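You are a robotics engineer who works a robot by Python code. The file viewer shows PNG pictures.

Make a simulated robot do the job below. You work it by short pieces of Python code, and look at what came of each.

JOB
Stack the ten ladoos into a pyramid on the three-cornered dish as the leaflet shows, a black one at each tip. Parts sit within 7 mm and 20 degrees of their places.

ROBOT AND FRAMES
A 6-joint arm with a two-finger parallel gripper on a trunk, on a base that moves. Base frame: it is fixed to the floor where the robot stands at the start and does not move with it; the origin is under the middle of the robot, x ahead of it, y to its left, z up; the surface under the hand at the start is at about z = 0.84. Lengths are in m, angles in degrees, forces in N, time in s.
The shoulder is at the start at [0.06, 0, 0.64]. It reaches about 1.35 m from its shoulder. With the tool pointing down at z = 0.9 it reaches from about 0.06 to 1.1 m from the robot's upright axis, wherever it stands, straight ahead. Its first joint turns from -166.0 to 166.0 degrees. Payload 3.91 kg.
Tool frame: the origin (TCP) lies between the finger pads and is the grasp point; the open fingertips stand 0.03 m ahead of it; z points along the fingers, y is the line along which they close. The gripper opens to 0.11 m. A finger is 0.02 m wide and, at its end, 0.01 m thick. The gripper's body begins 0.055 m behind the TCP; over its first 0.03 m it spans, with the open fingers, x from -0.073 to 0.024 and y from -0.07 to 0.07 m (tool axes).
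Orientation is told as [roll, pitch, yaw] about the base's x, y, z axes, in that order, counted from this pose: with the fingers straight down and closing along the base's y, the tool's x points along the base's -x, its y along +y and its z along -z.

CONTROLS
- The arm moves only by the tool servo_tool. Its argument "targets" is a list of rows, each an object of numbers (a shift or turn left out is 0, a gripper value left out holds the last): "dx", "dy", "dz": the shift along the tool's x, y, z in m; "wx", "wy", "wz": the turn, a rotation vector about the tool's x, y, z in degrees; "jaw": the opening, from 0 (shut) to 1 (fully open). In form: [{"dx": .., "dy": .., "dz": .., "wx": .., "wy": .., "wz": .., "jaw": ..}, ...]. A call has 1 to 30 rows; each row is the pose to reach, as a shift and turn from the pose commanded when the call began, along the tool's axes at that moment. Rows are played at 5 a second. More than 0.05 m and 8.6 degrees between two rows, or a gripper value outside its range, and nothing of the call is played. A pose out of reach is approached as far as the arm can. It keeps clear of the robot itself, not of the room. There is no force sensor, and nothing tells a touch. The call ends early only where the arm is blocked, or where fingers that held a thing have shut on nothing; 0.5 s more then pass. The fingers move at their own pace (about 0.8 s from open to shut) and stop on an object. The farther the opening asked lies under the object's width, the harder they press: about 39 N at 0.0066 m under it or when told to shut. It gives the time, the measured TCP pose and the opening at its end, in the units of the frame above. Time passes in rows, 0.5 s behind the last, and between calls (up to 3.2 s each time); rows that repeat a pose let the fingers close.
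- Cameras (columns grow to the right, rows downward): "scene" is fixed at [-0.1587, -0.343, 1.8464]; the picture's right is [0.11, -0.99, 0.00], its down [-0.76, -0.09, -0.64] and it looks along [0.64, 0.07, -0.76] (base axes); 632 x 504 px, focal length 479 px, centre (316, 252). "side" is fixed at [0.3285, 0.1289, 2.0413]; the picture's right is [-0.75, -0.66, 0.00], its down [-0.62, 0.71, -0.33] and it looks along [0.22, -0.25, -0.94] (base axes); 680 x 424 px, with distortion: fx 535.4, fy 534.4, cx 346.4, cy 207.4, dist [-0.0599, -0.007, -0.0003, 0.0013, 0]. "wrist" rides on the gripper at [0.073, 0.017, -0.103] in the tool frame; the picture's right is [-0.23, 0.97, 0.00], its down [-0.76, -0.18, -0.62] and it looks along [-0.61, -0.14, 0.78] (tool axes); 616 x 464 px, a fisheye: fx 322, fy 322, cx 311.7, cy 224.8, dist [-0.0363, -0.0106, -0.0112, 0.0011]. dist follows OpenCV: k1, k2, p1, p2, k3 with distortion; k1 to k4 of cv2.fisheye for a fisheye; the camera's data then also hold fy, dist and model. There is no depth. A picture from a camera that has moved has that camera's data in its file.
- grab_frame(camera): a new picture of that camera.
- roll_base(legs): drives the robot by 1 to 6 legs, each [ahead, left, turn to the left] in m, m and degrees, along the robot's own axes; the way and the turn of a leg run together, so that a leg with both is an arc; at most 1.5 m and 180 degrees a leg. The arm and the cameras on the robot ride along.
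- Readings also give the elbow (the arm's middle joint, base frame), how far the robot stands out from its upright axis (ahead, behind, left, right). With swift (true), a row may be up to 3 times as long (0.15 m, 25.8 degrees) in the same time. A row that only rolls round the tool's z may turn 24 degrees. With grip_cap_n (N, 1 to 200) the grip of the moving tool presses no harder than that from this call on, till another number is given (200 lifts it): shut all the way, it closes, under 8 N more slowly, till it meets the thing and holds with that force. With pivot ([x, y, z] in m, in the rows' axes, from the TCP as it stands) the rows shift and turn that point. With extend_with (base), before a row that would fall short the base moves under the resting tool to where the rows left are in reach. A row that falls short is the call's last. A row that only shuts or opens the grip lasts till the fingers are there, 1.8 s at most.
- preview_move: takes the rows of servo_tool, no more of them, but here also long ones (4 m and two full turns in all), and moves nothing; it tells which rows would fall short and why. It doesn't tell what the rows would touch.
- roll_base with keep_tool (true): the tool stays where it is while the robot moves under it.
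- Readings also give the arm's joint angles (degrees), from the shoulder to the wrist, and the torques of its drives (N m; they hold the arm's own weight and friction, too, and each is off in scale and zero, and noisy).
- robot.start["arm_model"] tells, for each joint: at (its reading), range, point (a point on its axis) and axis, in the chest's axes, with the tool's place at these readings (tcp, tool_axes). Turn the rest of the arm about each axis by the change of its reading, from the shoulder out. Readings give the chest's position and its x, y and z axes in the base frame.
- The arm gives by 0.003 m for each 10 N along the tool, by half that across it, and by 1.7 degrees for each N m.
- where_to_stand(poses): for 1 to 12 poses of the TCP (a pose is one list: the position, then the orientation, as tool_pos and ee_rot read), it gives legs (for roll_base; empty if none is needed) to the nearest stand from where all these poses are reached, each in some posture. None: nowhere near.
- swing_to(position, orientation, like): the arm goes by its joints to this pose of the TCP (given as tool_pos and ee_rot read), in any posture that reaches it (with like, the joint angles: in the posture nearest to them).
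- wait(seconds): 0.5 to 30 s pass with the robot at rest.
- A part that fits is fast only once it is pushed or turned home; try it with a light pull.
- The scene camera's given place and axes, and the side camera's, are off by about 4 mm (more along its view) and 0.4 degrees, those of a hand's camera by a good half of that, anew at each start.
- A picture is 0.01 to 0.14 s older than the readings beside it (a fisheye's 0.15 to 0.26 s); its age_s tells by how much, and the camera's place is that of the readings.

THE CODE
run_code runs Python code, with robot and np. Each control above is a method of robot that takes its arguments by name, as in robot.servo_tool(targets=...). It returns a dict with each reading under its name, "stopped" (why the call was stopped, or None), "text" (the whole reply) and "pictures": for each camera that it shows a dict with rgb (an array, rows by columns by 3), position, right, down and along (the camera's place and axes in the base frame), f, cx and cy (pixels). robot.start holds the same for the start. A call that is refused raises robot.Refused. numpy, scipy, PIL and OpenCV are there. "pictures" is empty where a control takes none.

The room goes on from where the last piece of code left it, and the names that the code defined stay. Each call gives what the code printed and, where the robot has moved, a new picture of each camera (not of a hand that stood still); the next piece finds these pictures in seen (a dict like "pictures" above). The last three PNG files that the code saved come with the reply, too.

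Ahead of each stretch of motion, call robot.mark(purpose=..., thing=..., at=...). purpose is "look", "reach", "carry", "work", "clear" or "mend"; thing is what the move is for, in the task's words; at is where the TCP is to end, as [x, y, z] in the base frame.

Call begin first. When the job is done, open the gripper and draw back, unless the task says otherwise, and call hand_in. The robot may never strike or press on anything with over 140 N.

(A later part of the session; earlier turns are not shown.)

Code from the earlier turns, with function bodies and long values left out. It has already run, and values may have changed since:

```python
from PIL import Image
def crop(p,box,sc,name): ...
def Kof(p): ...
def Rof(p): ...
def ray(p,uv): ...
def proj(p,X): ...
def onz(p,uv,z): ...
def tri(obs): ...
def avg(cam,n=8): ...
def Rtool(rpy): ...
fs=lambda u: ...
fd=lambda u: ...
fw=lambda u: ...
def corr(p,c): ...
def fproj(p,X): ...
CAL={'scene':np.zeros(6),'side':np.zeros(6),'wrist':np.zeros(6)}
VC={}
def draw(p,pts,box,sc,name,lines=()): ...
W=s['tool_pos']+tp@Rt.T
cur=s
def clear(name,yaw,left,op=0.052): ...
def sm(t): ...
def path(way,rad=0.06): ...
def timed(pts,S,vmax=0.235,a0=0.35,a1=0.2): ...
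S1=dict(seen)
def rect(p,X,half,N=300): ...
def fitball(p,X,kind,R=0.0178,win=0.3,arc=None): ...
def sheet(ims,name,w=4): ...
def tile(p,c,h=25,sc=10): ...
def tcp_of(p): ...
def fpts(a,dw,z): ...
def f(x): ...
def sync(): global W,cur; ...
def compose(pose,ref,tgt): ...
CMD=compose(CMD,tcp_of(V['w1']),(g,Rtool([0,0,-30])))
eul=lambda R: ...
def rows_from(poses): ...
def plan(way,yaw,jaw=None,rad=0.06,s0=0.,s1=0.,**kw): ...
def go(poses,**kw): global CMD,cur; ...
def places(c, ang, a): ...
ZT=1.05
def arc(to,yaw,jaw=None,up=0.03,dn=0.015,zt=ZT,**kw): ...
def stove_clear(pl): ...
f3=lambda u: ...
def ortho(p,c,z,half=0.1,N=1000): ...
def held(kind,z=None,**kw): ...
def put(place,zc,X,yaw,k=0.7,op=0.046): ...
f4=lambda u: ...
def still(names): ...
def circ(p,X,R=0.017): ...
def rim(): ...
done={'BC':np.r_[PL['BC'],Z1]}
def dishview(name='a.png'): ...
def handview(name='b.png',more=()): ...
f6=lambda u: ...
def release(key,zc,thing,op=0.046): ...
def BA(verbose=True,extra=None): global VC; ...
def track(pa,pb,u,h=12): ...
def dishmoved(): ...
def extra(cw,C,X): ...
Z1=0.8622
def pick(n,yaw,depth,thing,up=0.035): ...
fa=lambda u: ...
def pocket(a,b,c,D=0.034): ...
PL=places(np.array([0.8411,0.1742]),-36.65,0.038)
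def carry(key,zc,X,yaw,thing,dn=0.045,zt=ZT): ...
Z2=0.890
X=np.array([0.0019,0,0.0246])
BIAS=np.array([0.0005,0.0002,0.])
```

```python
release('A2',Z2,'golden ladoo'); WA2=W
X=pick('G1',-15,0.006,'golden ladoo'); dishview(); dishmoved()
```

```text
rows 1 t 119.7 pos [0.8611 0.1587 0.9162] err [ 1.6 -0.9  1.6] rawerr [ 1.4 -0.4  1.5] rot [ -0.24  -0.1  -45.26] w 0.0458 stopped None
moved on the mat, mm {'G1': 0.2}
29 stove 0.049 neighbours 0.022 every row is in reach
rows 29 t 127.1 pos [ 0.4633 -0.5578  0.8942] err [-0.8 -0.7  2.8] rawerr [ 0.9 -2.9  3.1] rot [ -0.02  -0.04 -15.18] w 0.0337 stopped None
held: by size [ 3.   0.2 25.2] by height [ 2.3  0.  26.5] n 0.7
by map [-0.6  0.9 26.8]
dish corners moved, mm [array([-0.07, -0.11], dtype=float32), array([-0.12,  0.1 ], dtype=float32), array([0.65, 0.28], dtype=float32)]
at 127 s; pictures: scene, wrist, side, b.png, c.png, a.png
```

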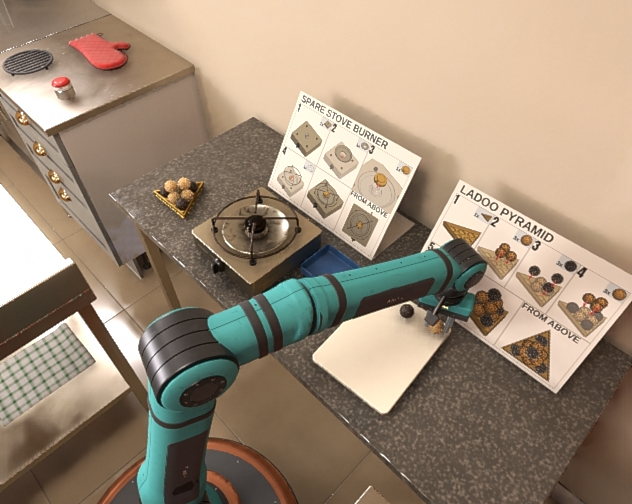

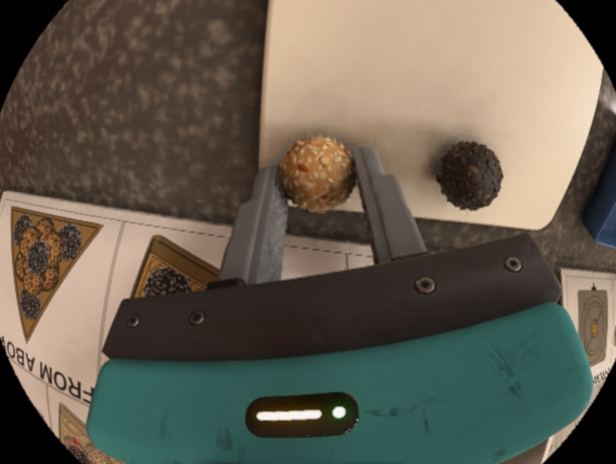

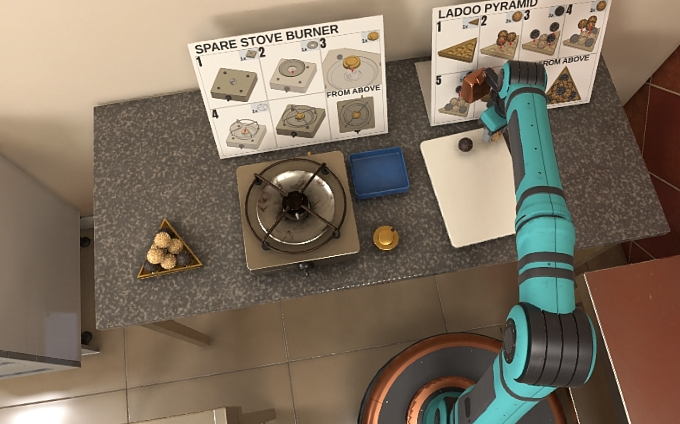

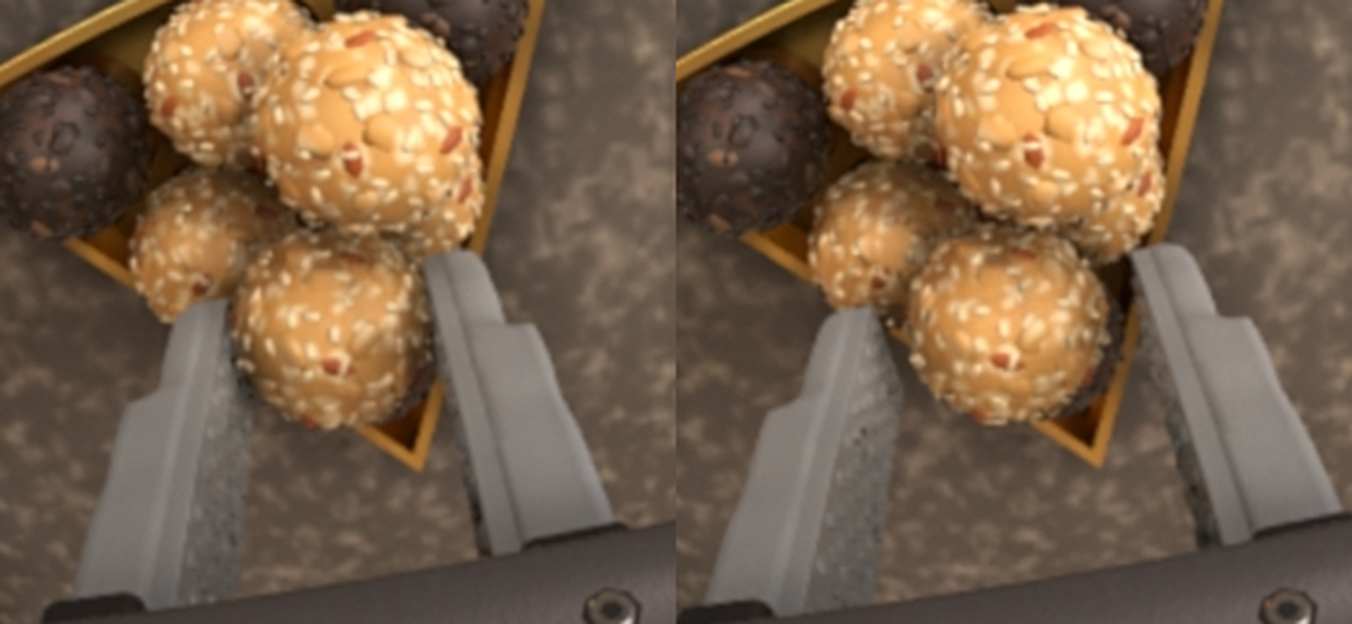

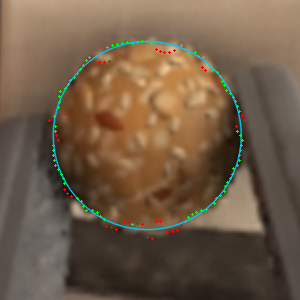

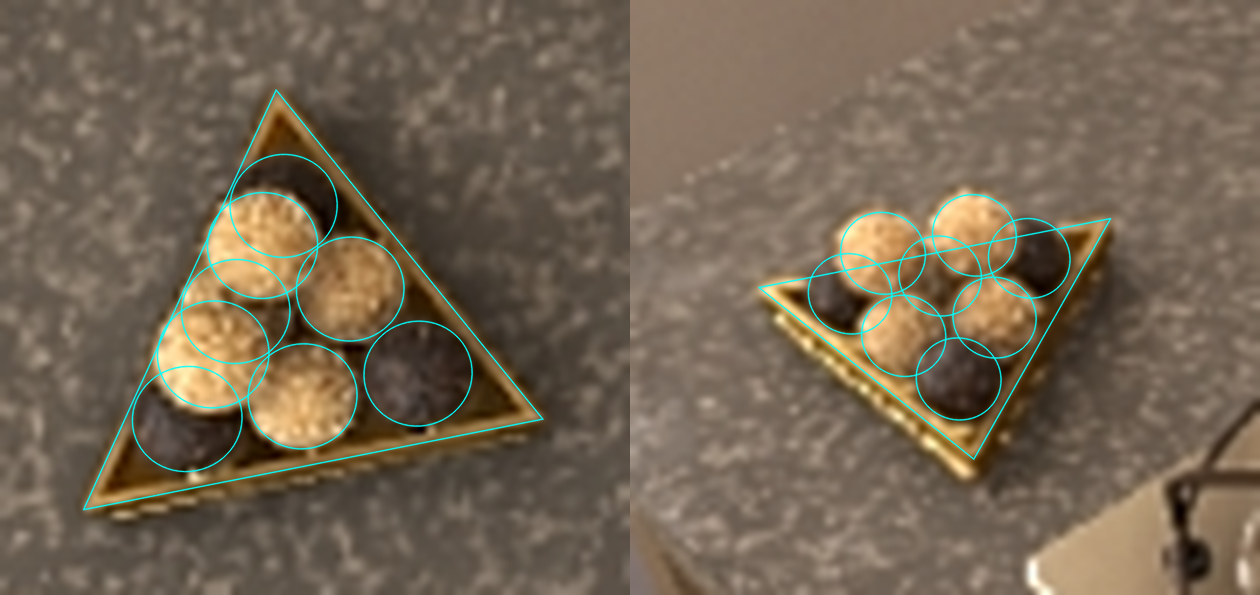

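```python
X=np.array([0.002,0,0.0264]); BIAS=np.array([0.0011,0.0003,0.])
carry('C2',Z2,X,23.3,'golden ladoo',dn=0.05)
```

```text
29 stove 0.049 every row is in reach
rows 29 t 133.8 pos [0.822  0.1669 0.9181] err [0.3 0.9 1.7] rawerr [0.8 1.1 2.3] rot [-0.28  0.23 23.21] w 0.0337 stopped None
ball off its place, mm [-0.8  0.5  1.7] [1.53, -37.59, -1.04, -19.51, -0.13, -0.17, 0.02]
at 134 s; pictures: scene, wrist, side, b.png
```

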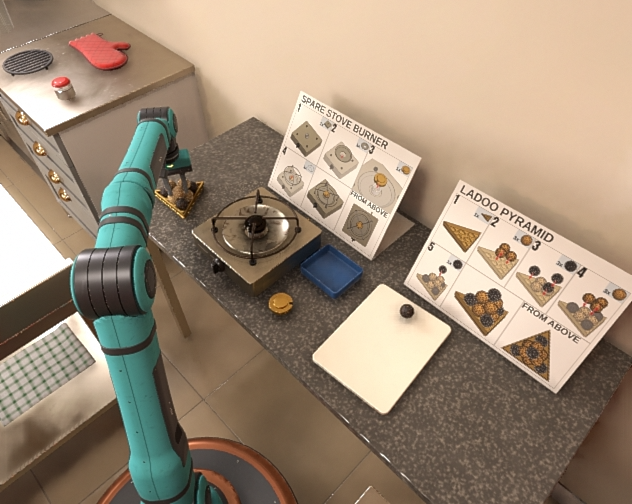

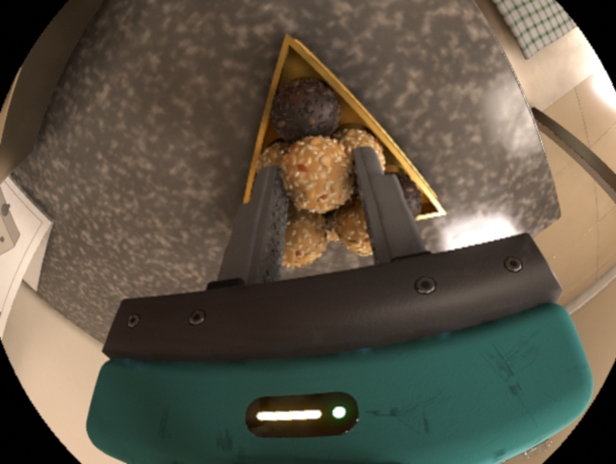

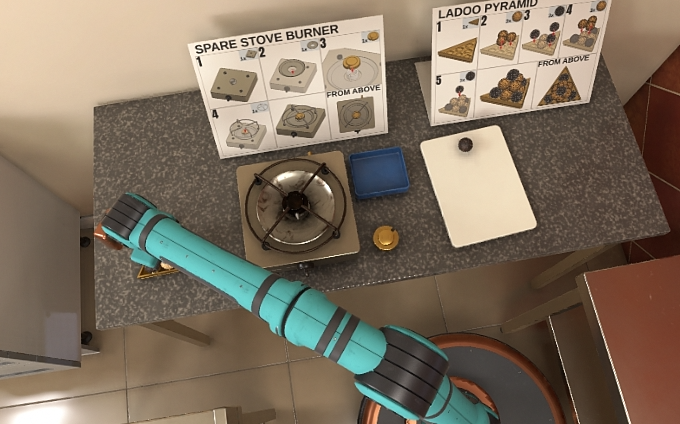

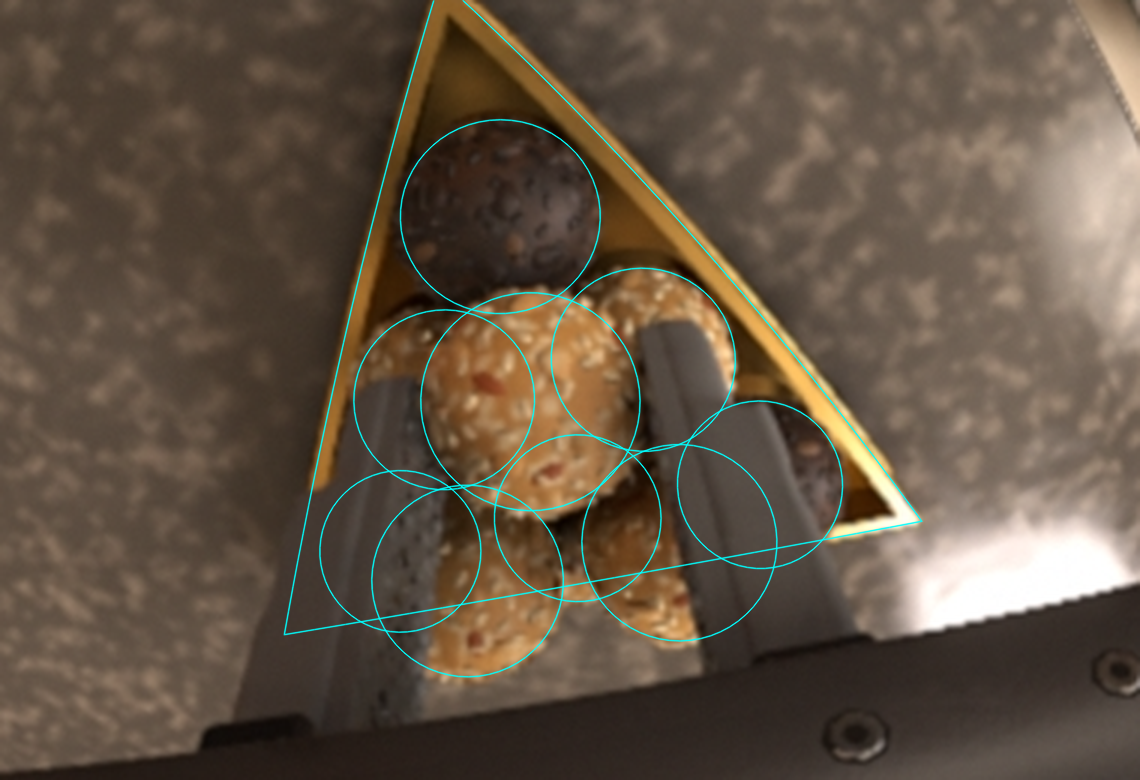

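```python
release('C2',Z2,'golden ladoo')
X=pick('K2',0,0.006,'black ladoo',up=0.04); dishview(); dishmoved()
```

```text
rows 1 t 134.4 pos [0.8225 0.1669 0.9174] err [0.8 0.9 1. ] rawerr [2.7 0.6 2.6] rot [-0.33  0.34 23.11] w 0.0459 stopped None
moved on the mat, mm {'K2': 0.3}
27 stove 0.049 neighbours 1 every row is in reach
rows 27 t 142.0 pos [ 0.4979 -0.491   0.8935] err [-0.  -0.9  2.1] rawerr [1.3 0.7 1.6] rot [-0.12  0.03 -0.07] w 0.0338 stopped None
held: by size [ 2.6  0.1 21.8] by height [ 0.6 -0.3 25.3] n 0.77
by map [-0.   0.9 26.1]
dish corners moved, mm [array([-0.05, -0.1 ], dtype=float32), array([-0.14,  0.09], dtype=float32), array([0.62, 0.29], dtype=float32)]
at 142 s; pictures: scene, wrist, side, b.png, c.png, a.png
```

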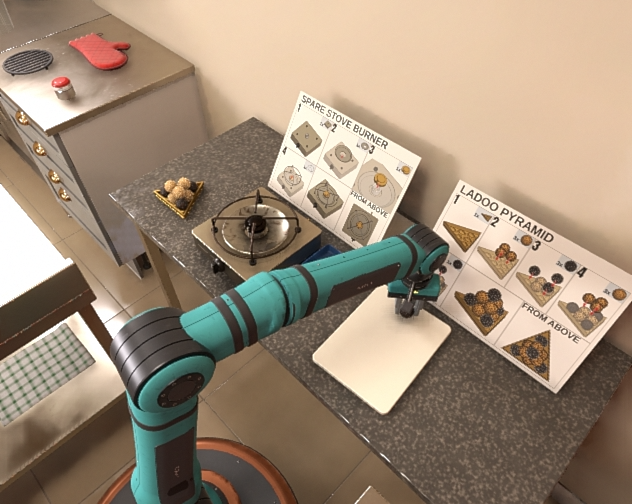

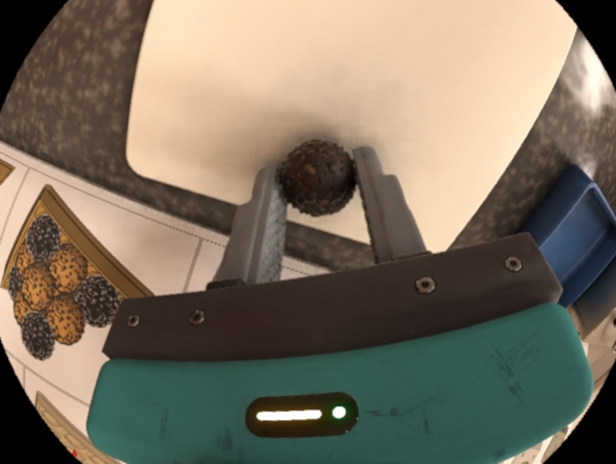

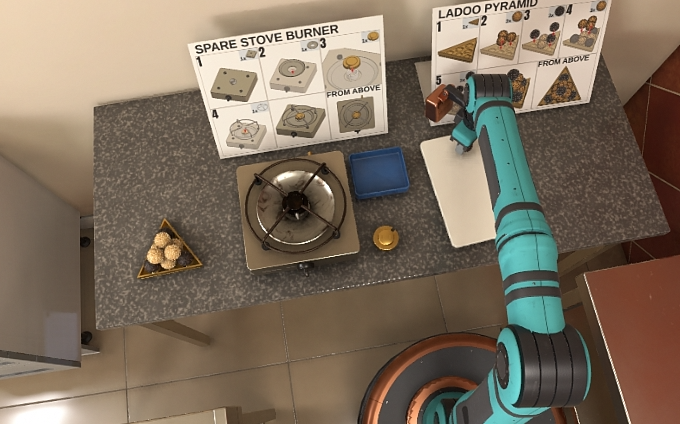

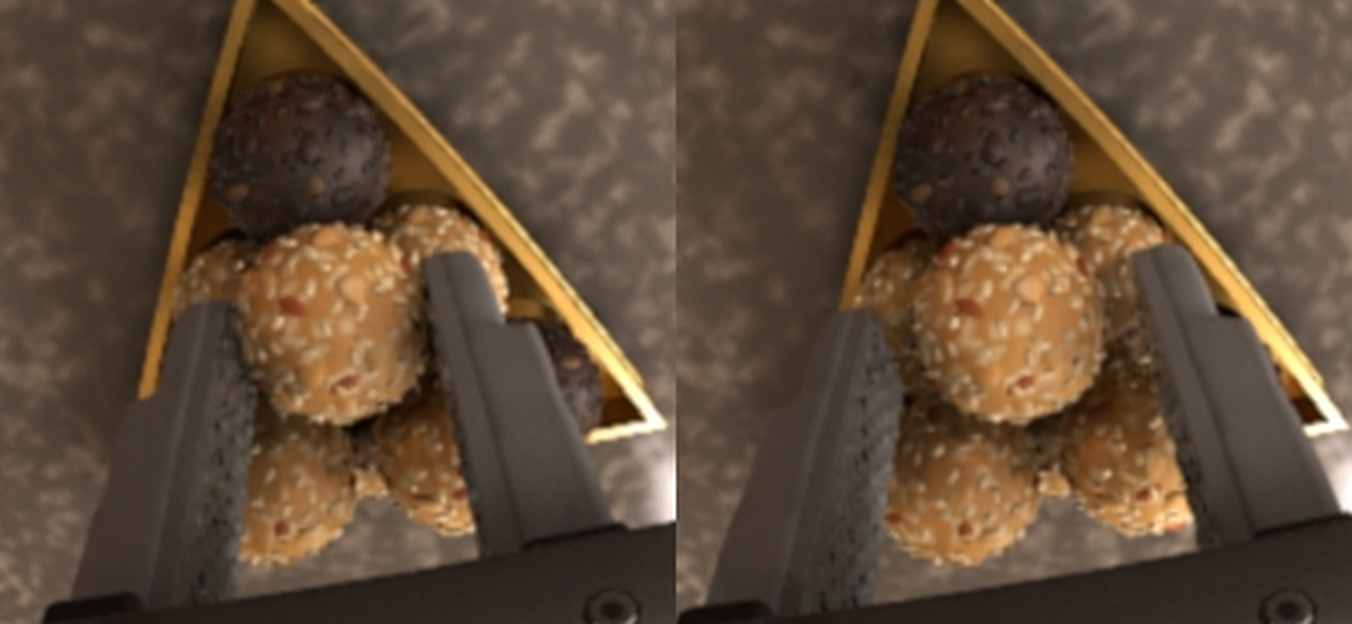

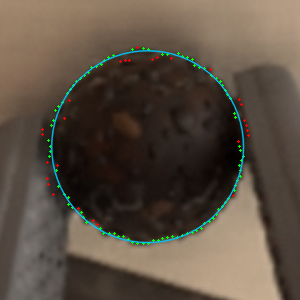

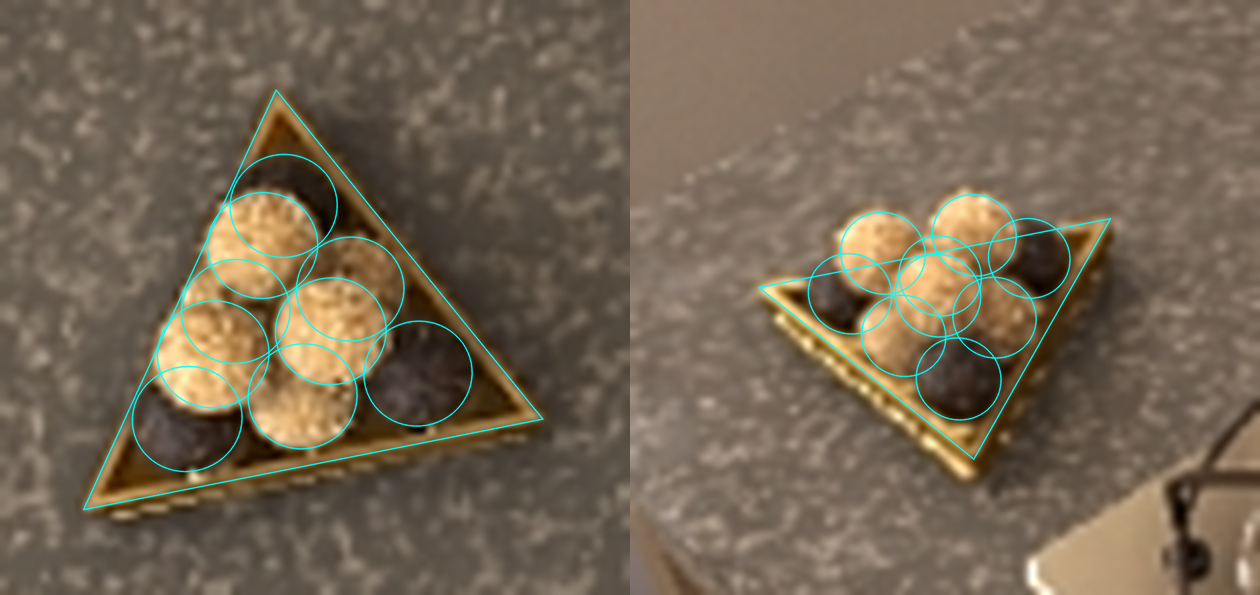

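```python
Z3=0.9162; X=np.array([0.0007,0,0.0251]); BIAS=np.array([0.0005,0.0001,0.])
carry('T',Z3+0.0006,X,0,'black ladoo',dn=0.04)
```

```text
28 stove 0.05 every row is in reach
rows 28 t 148.5 pos [0.8413 0.1751 0.9435] err [-0.   1.   1.6] rawerr [0.7 1.1 1.8] rot [-0.21  0.01 -0.11] w 0.0338 stopped None
ball off its place, mm [-0.5  0.8  1.6] [1.69, -39.88, -0.85, -20.42, -0.11, -0.03, 0.02]
at 149 s; pictures: scene, wrist, side, b.png
```

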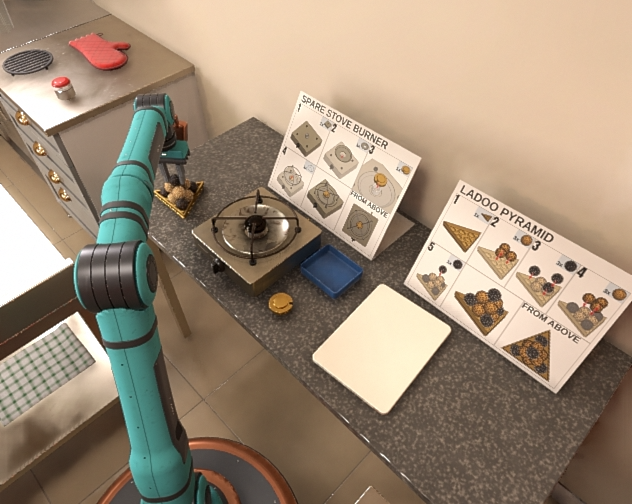

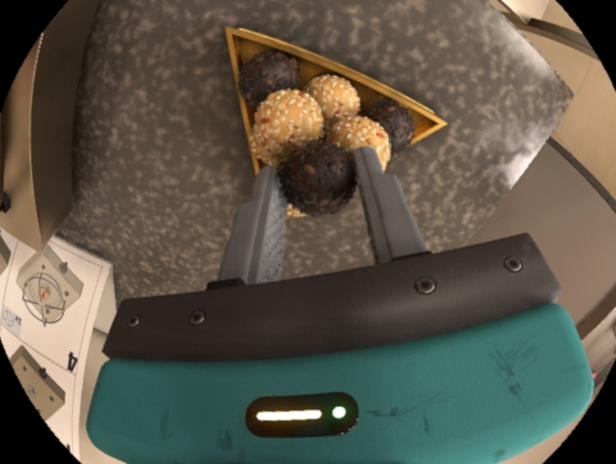

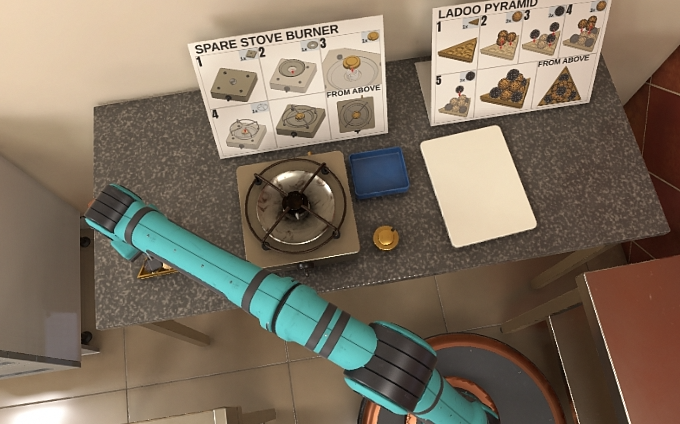

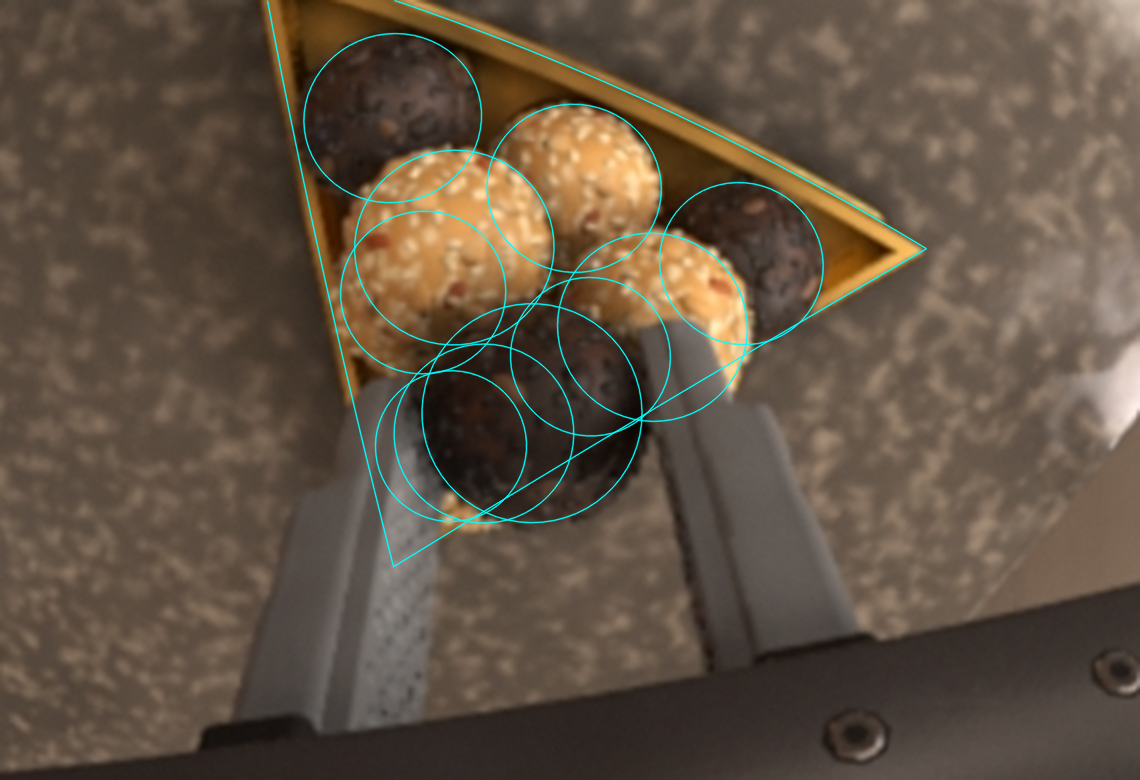

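```python
release('T',Z3,'black ladoo',op=0.052); WT=W
end=np.array([0.70,0.03,1.09]); a=CMD[0]
pl=plan([np.r_[a[:2],1.07],end],0,jaw=0.11,rad=[(0.085,0.12)],s0=0.0,s1=0.08,a0=0.25)
print(robot.preview_move(targets=rows_from(pl))['text'],stove_clear(pl))
robot.mark(purpose='clear',thing='ladoo pyramid',at=end.tolist()); go(pl)
dishview(); dishmoved()
```

```text
rows 1 t 149.1 pos [0.8418 0.1746 0.9428] err [0.5 0.5 0.9] rawerr [ 2.  -0.2  1.6] rot [-0.23  0.08 -0.11] w 0.0518 stopped None
every row is in reach 0.084
rows 12 t 151.9 pos [0.7012 0.0297 1.0909] err [ 1.2 -0.3  0.9] rawerr [0.1 0.8 3. ] rot [-0.17 -0.06  0.03] w 0.1098 stopped None
dish corners moved, mm [array([-0.15, -0.16], dtype=float32), array([-0.1 ,  0.12], dtype=float32), array([0.68, 0.31], dtype=float32)]
at 152 s; pictures: scene, wrist, side, b.png, a.png
```

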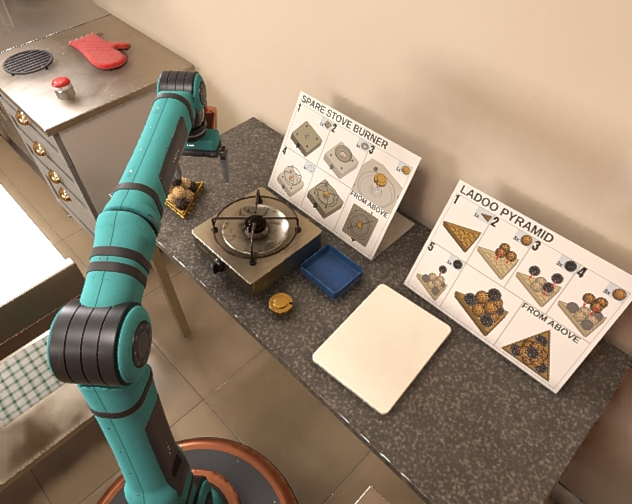

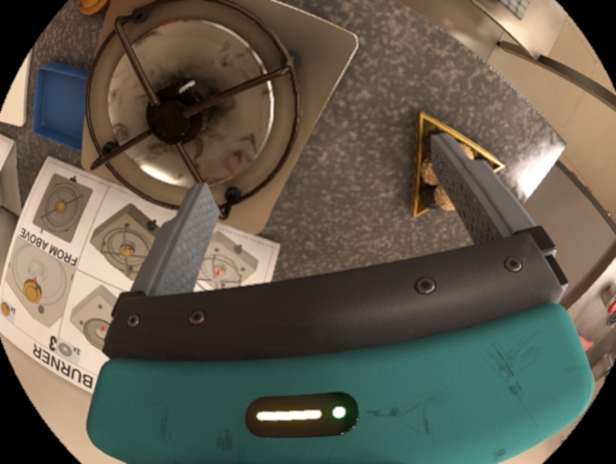

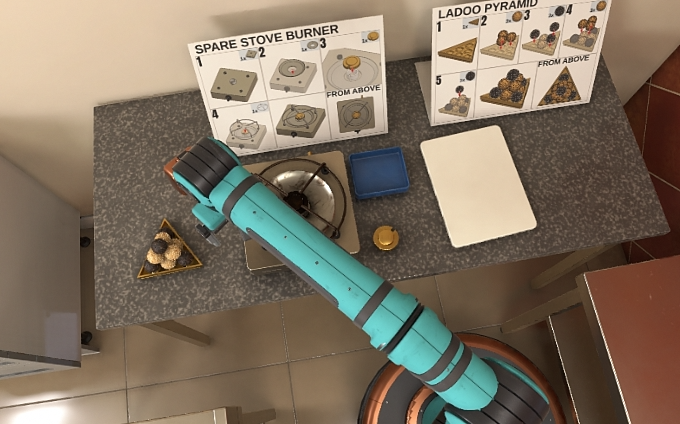

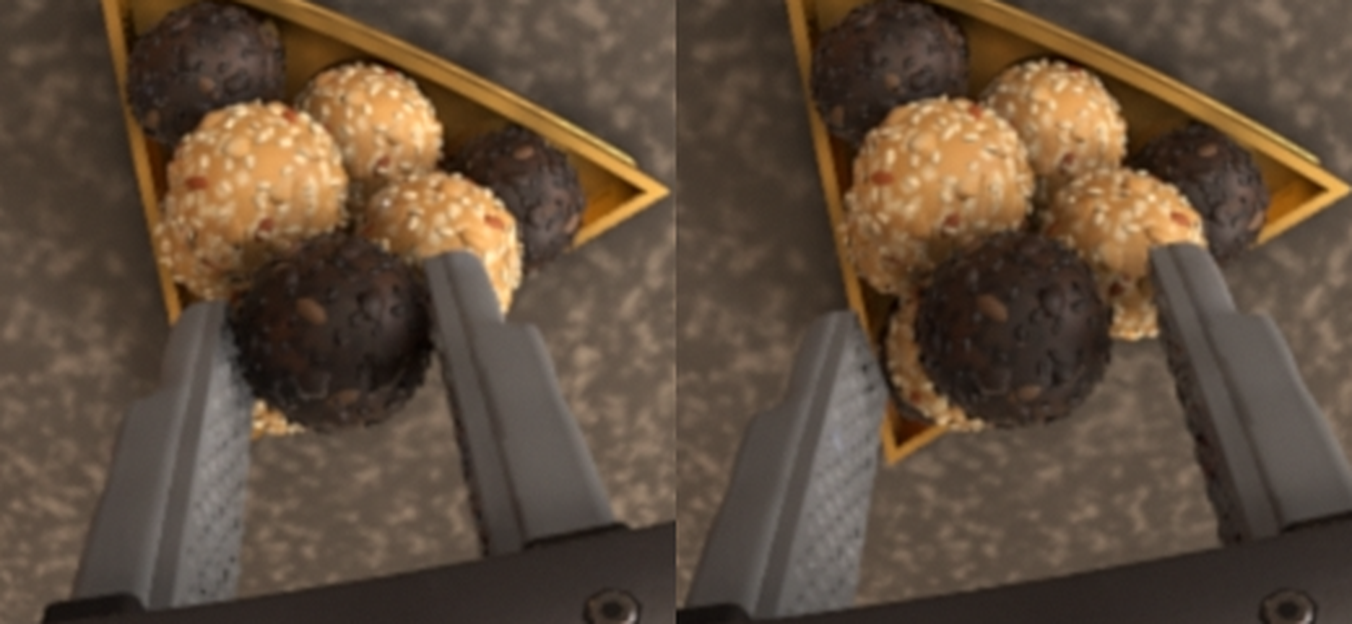

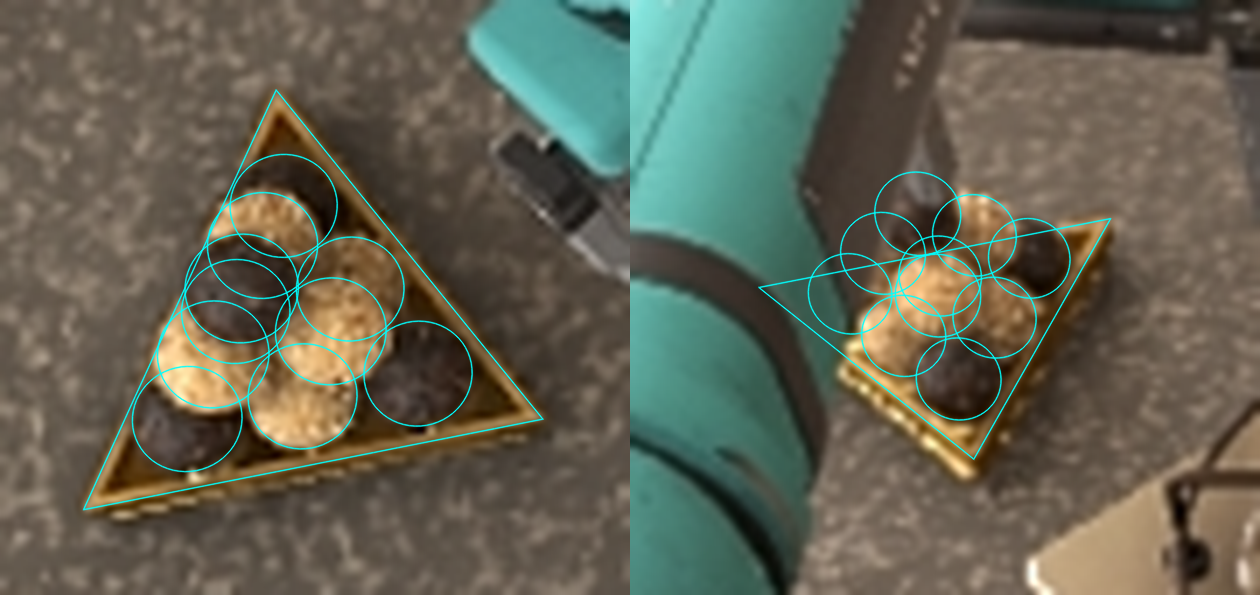

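```python
p1=robot.grab_frame(camera='side')['pictures']['side']; robot.wait(seconds=3); p2=robot.grab_frame(camera='side')['pictures']['side']
print({k:(track(p1,p2,fproj(VC['side'],X_)[0],7)*2.4).round(2).tolist() for k,X_ in done.items()})
crop(p2,(125,205,215,290),9,'a.png')
Image.fromarray(np.clip(np.abs(p2['rgb'].astype(int)-S1['side']['rgb'])*3,0,255).astype(np.uint8)).resize((1360,848)).save('b.png')
p=corr(WT,CAL['wrist']); draw(p,[],(190,10,480,250),4,'c.png',rim()+[circ(p,done[k]) for k in ['T','B2','C2','B','C','BC']])
```

```text
{'BC': [0.029999999329447746, 0.0], 'AB': [0.029999999329447746, -0.029999999329447746], 'CA': [-0.029999999329447746, -0.019999999552965164], 'B': [-0.05999999865889549, -0.029999999329447746], 'C': [0.009999999776482582, -0.03999999910593033], 'A': [-0.019999999552965164, -0.009999999776482582], 'B2': [-0.019999999552965164, 0.009999999776482582], 'A2': [-0.009999999776482582, -0.009999999776482582], 'C2': [0.05000000074505806, -0.029999999329447746], 'T': [-0.009999999776482582, -0.029999999329447746]}
at 155 s; pictures: scene, wrist, side, a.png, b.png, c.png
```

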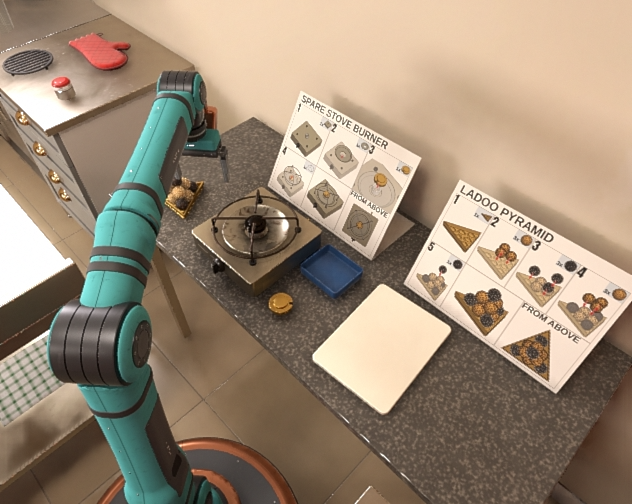

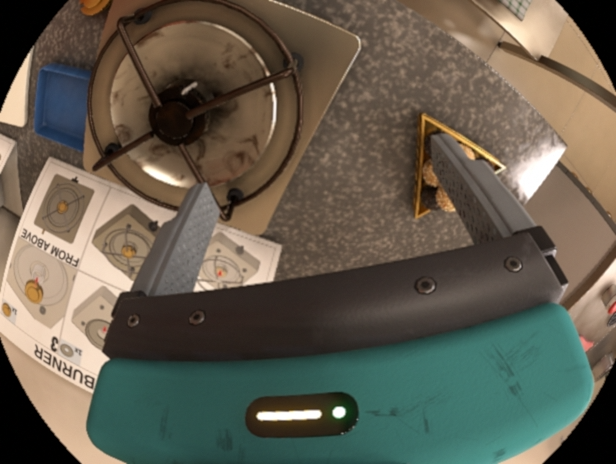

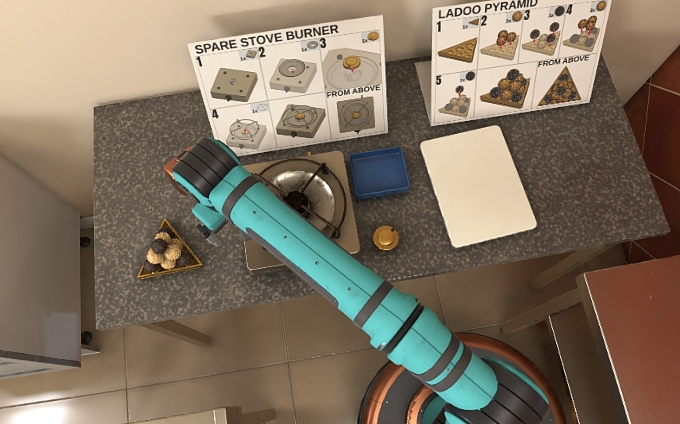

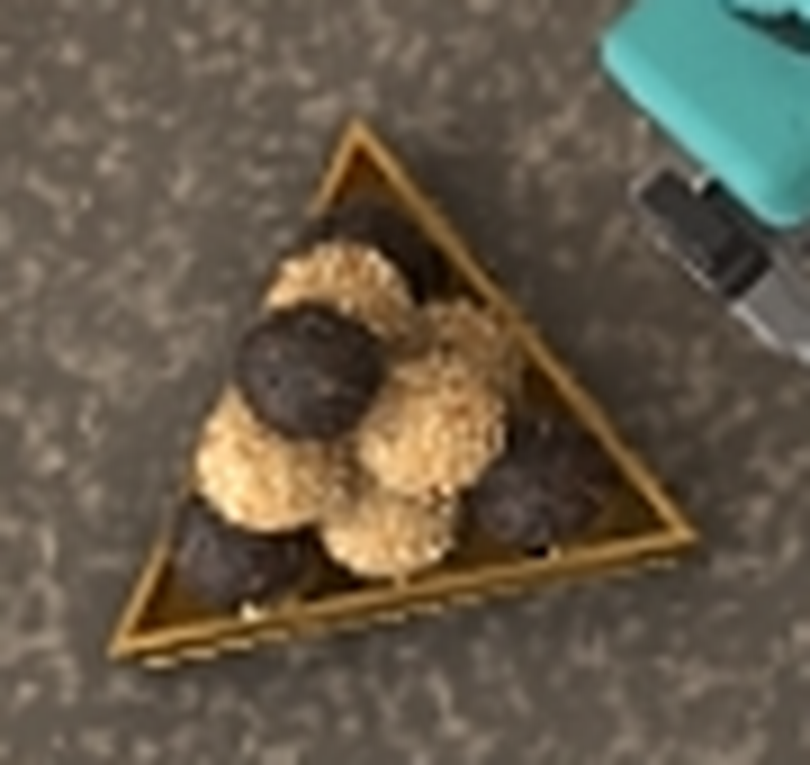

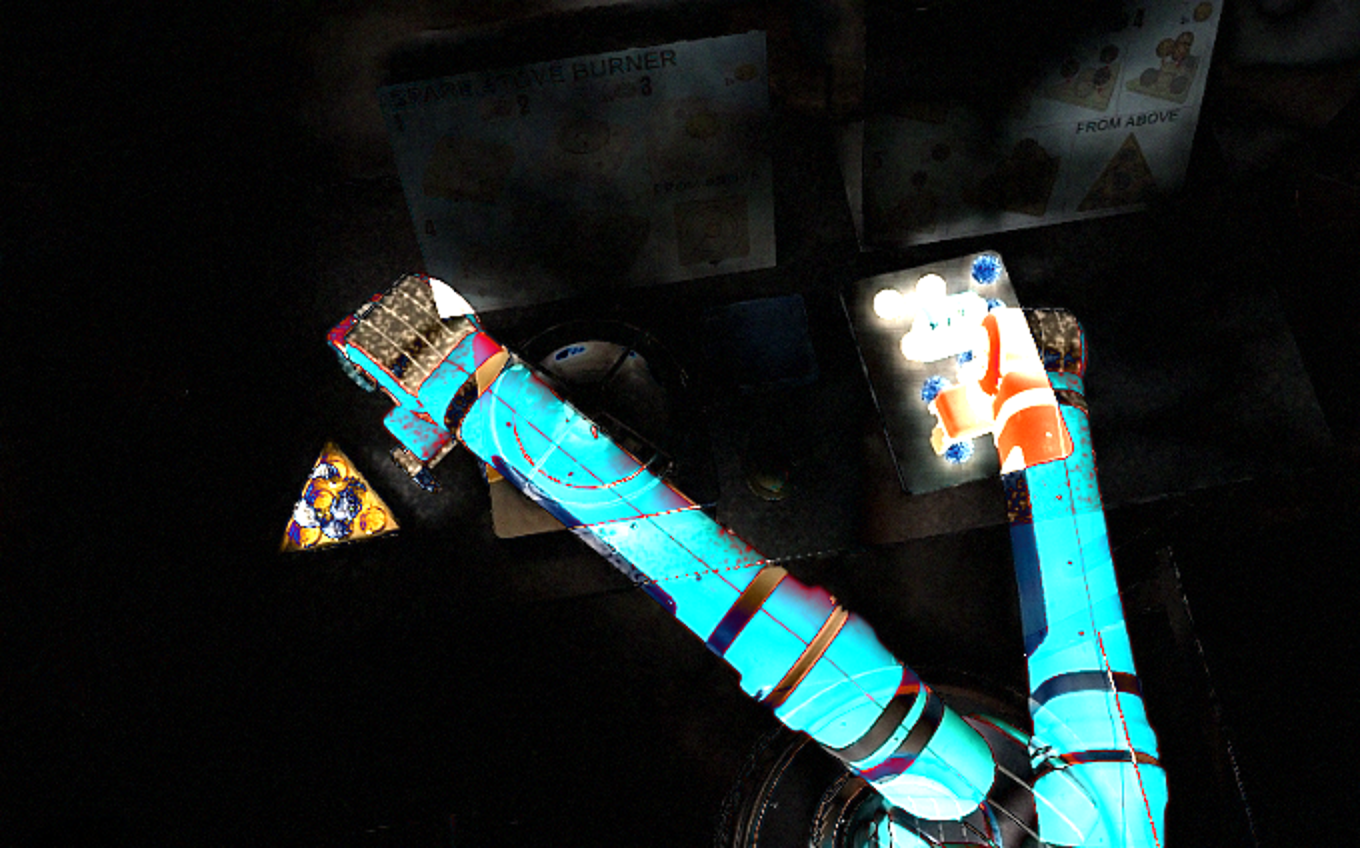

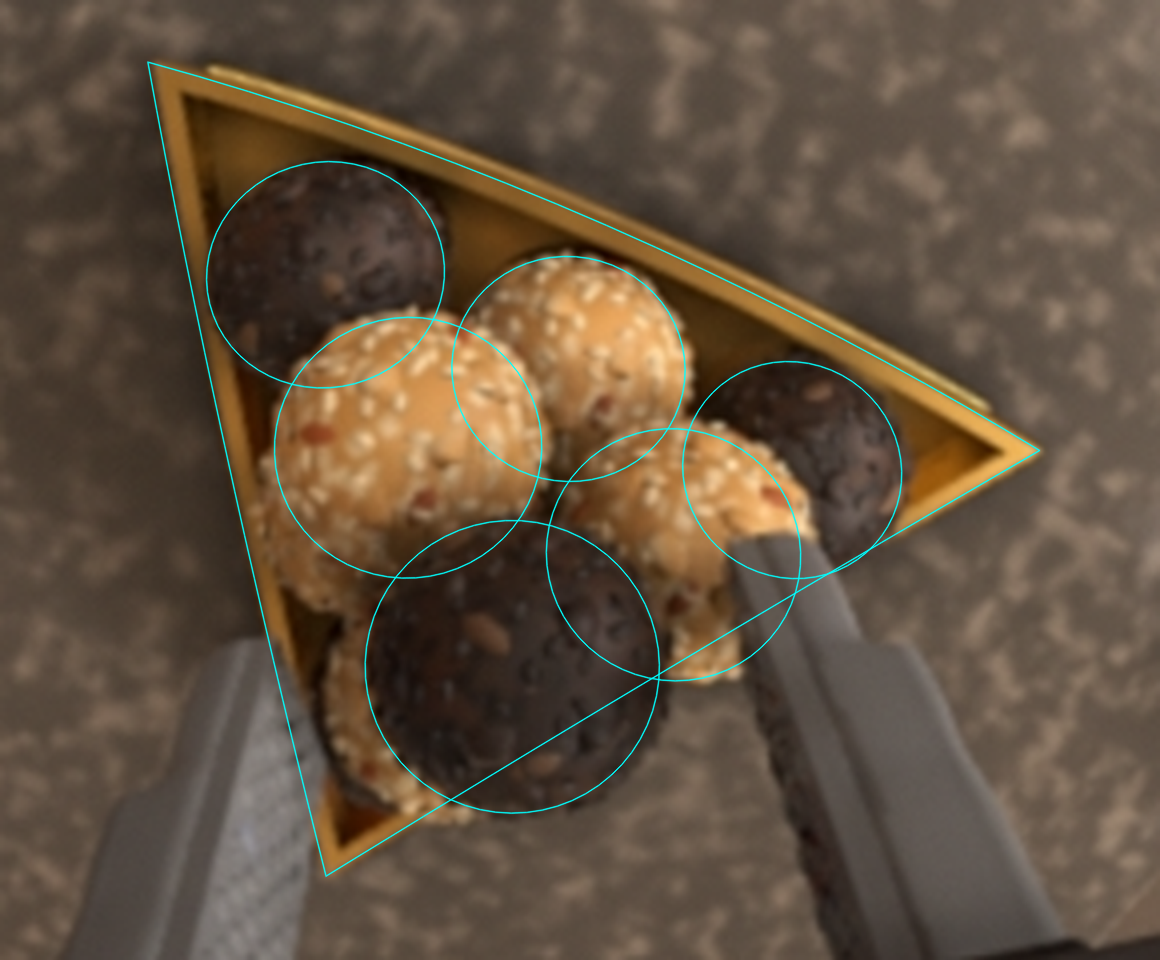

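Request:
hand_in()

```text
Handed in.
```

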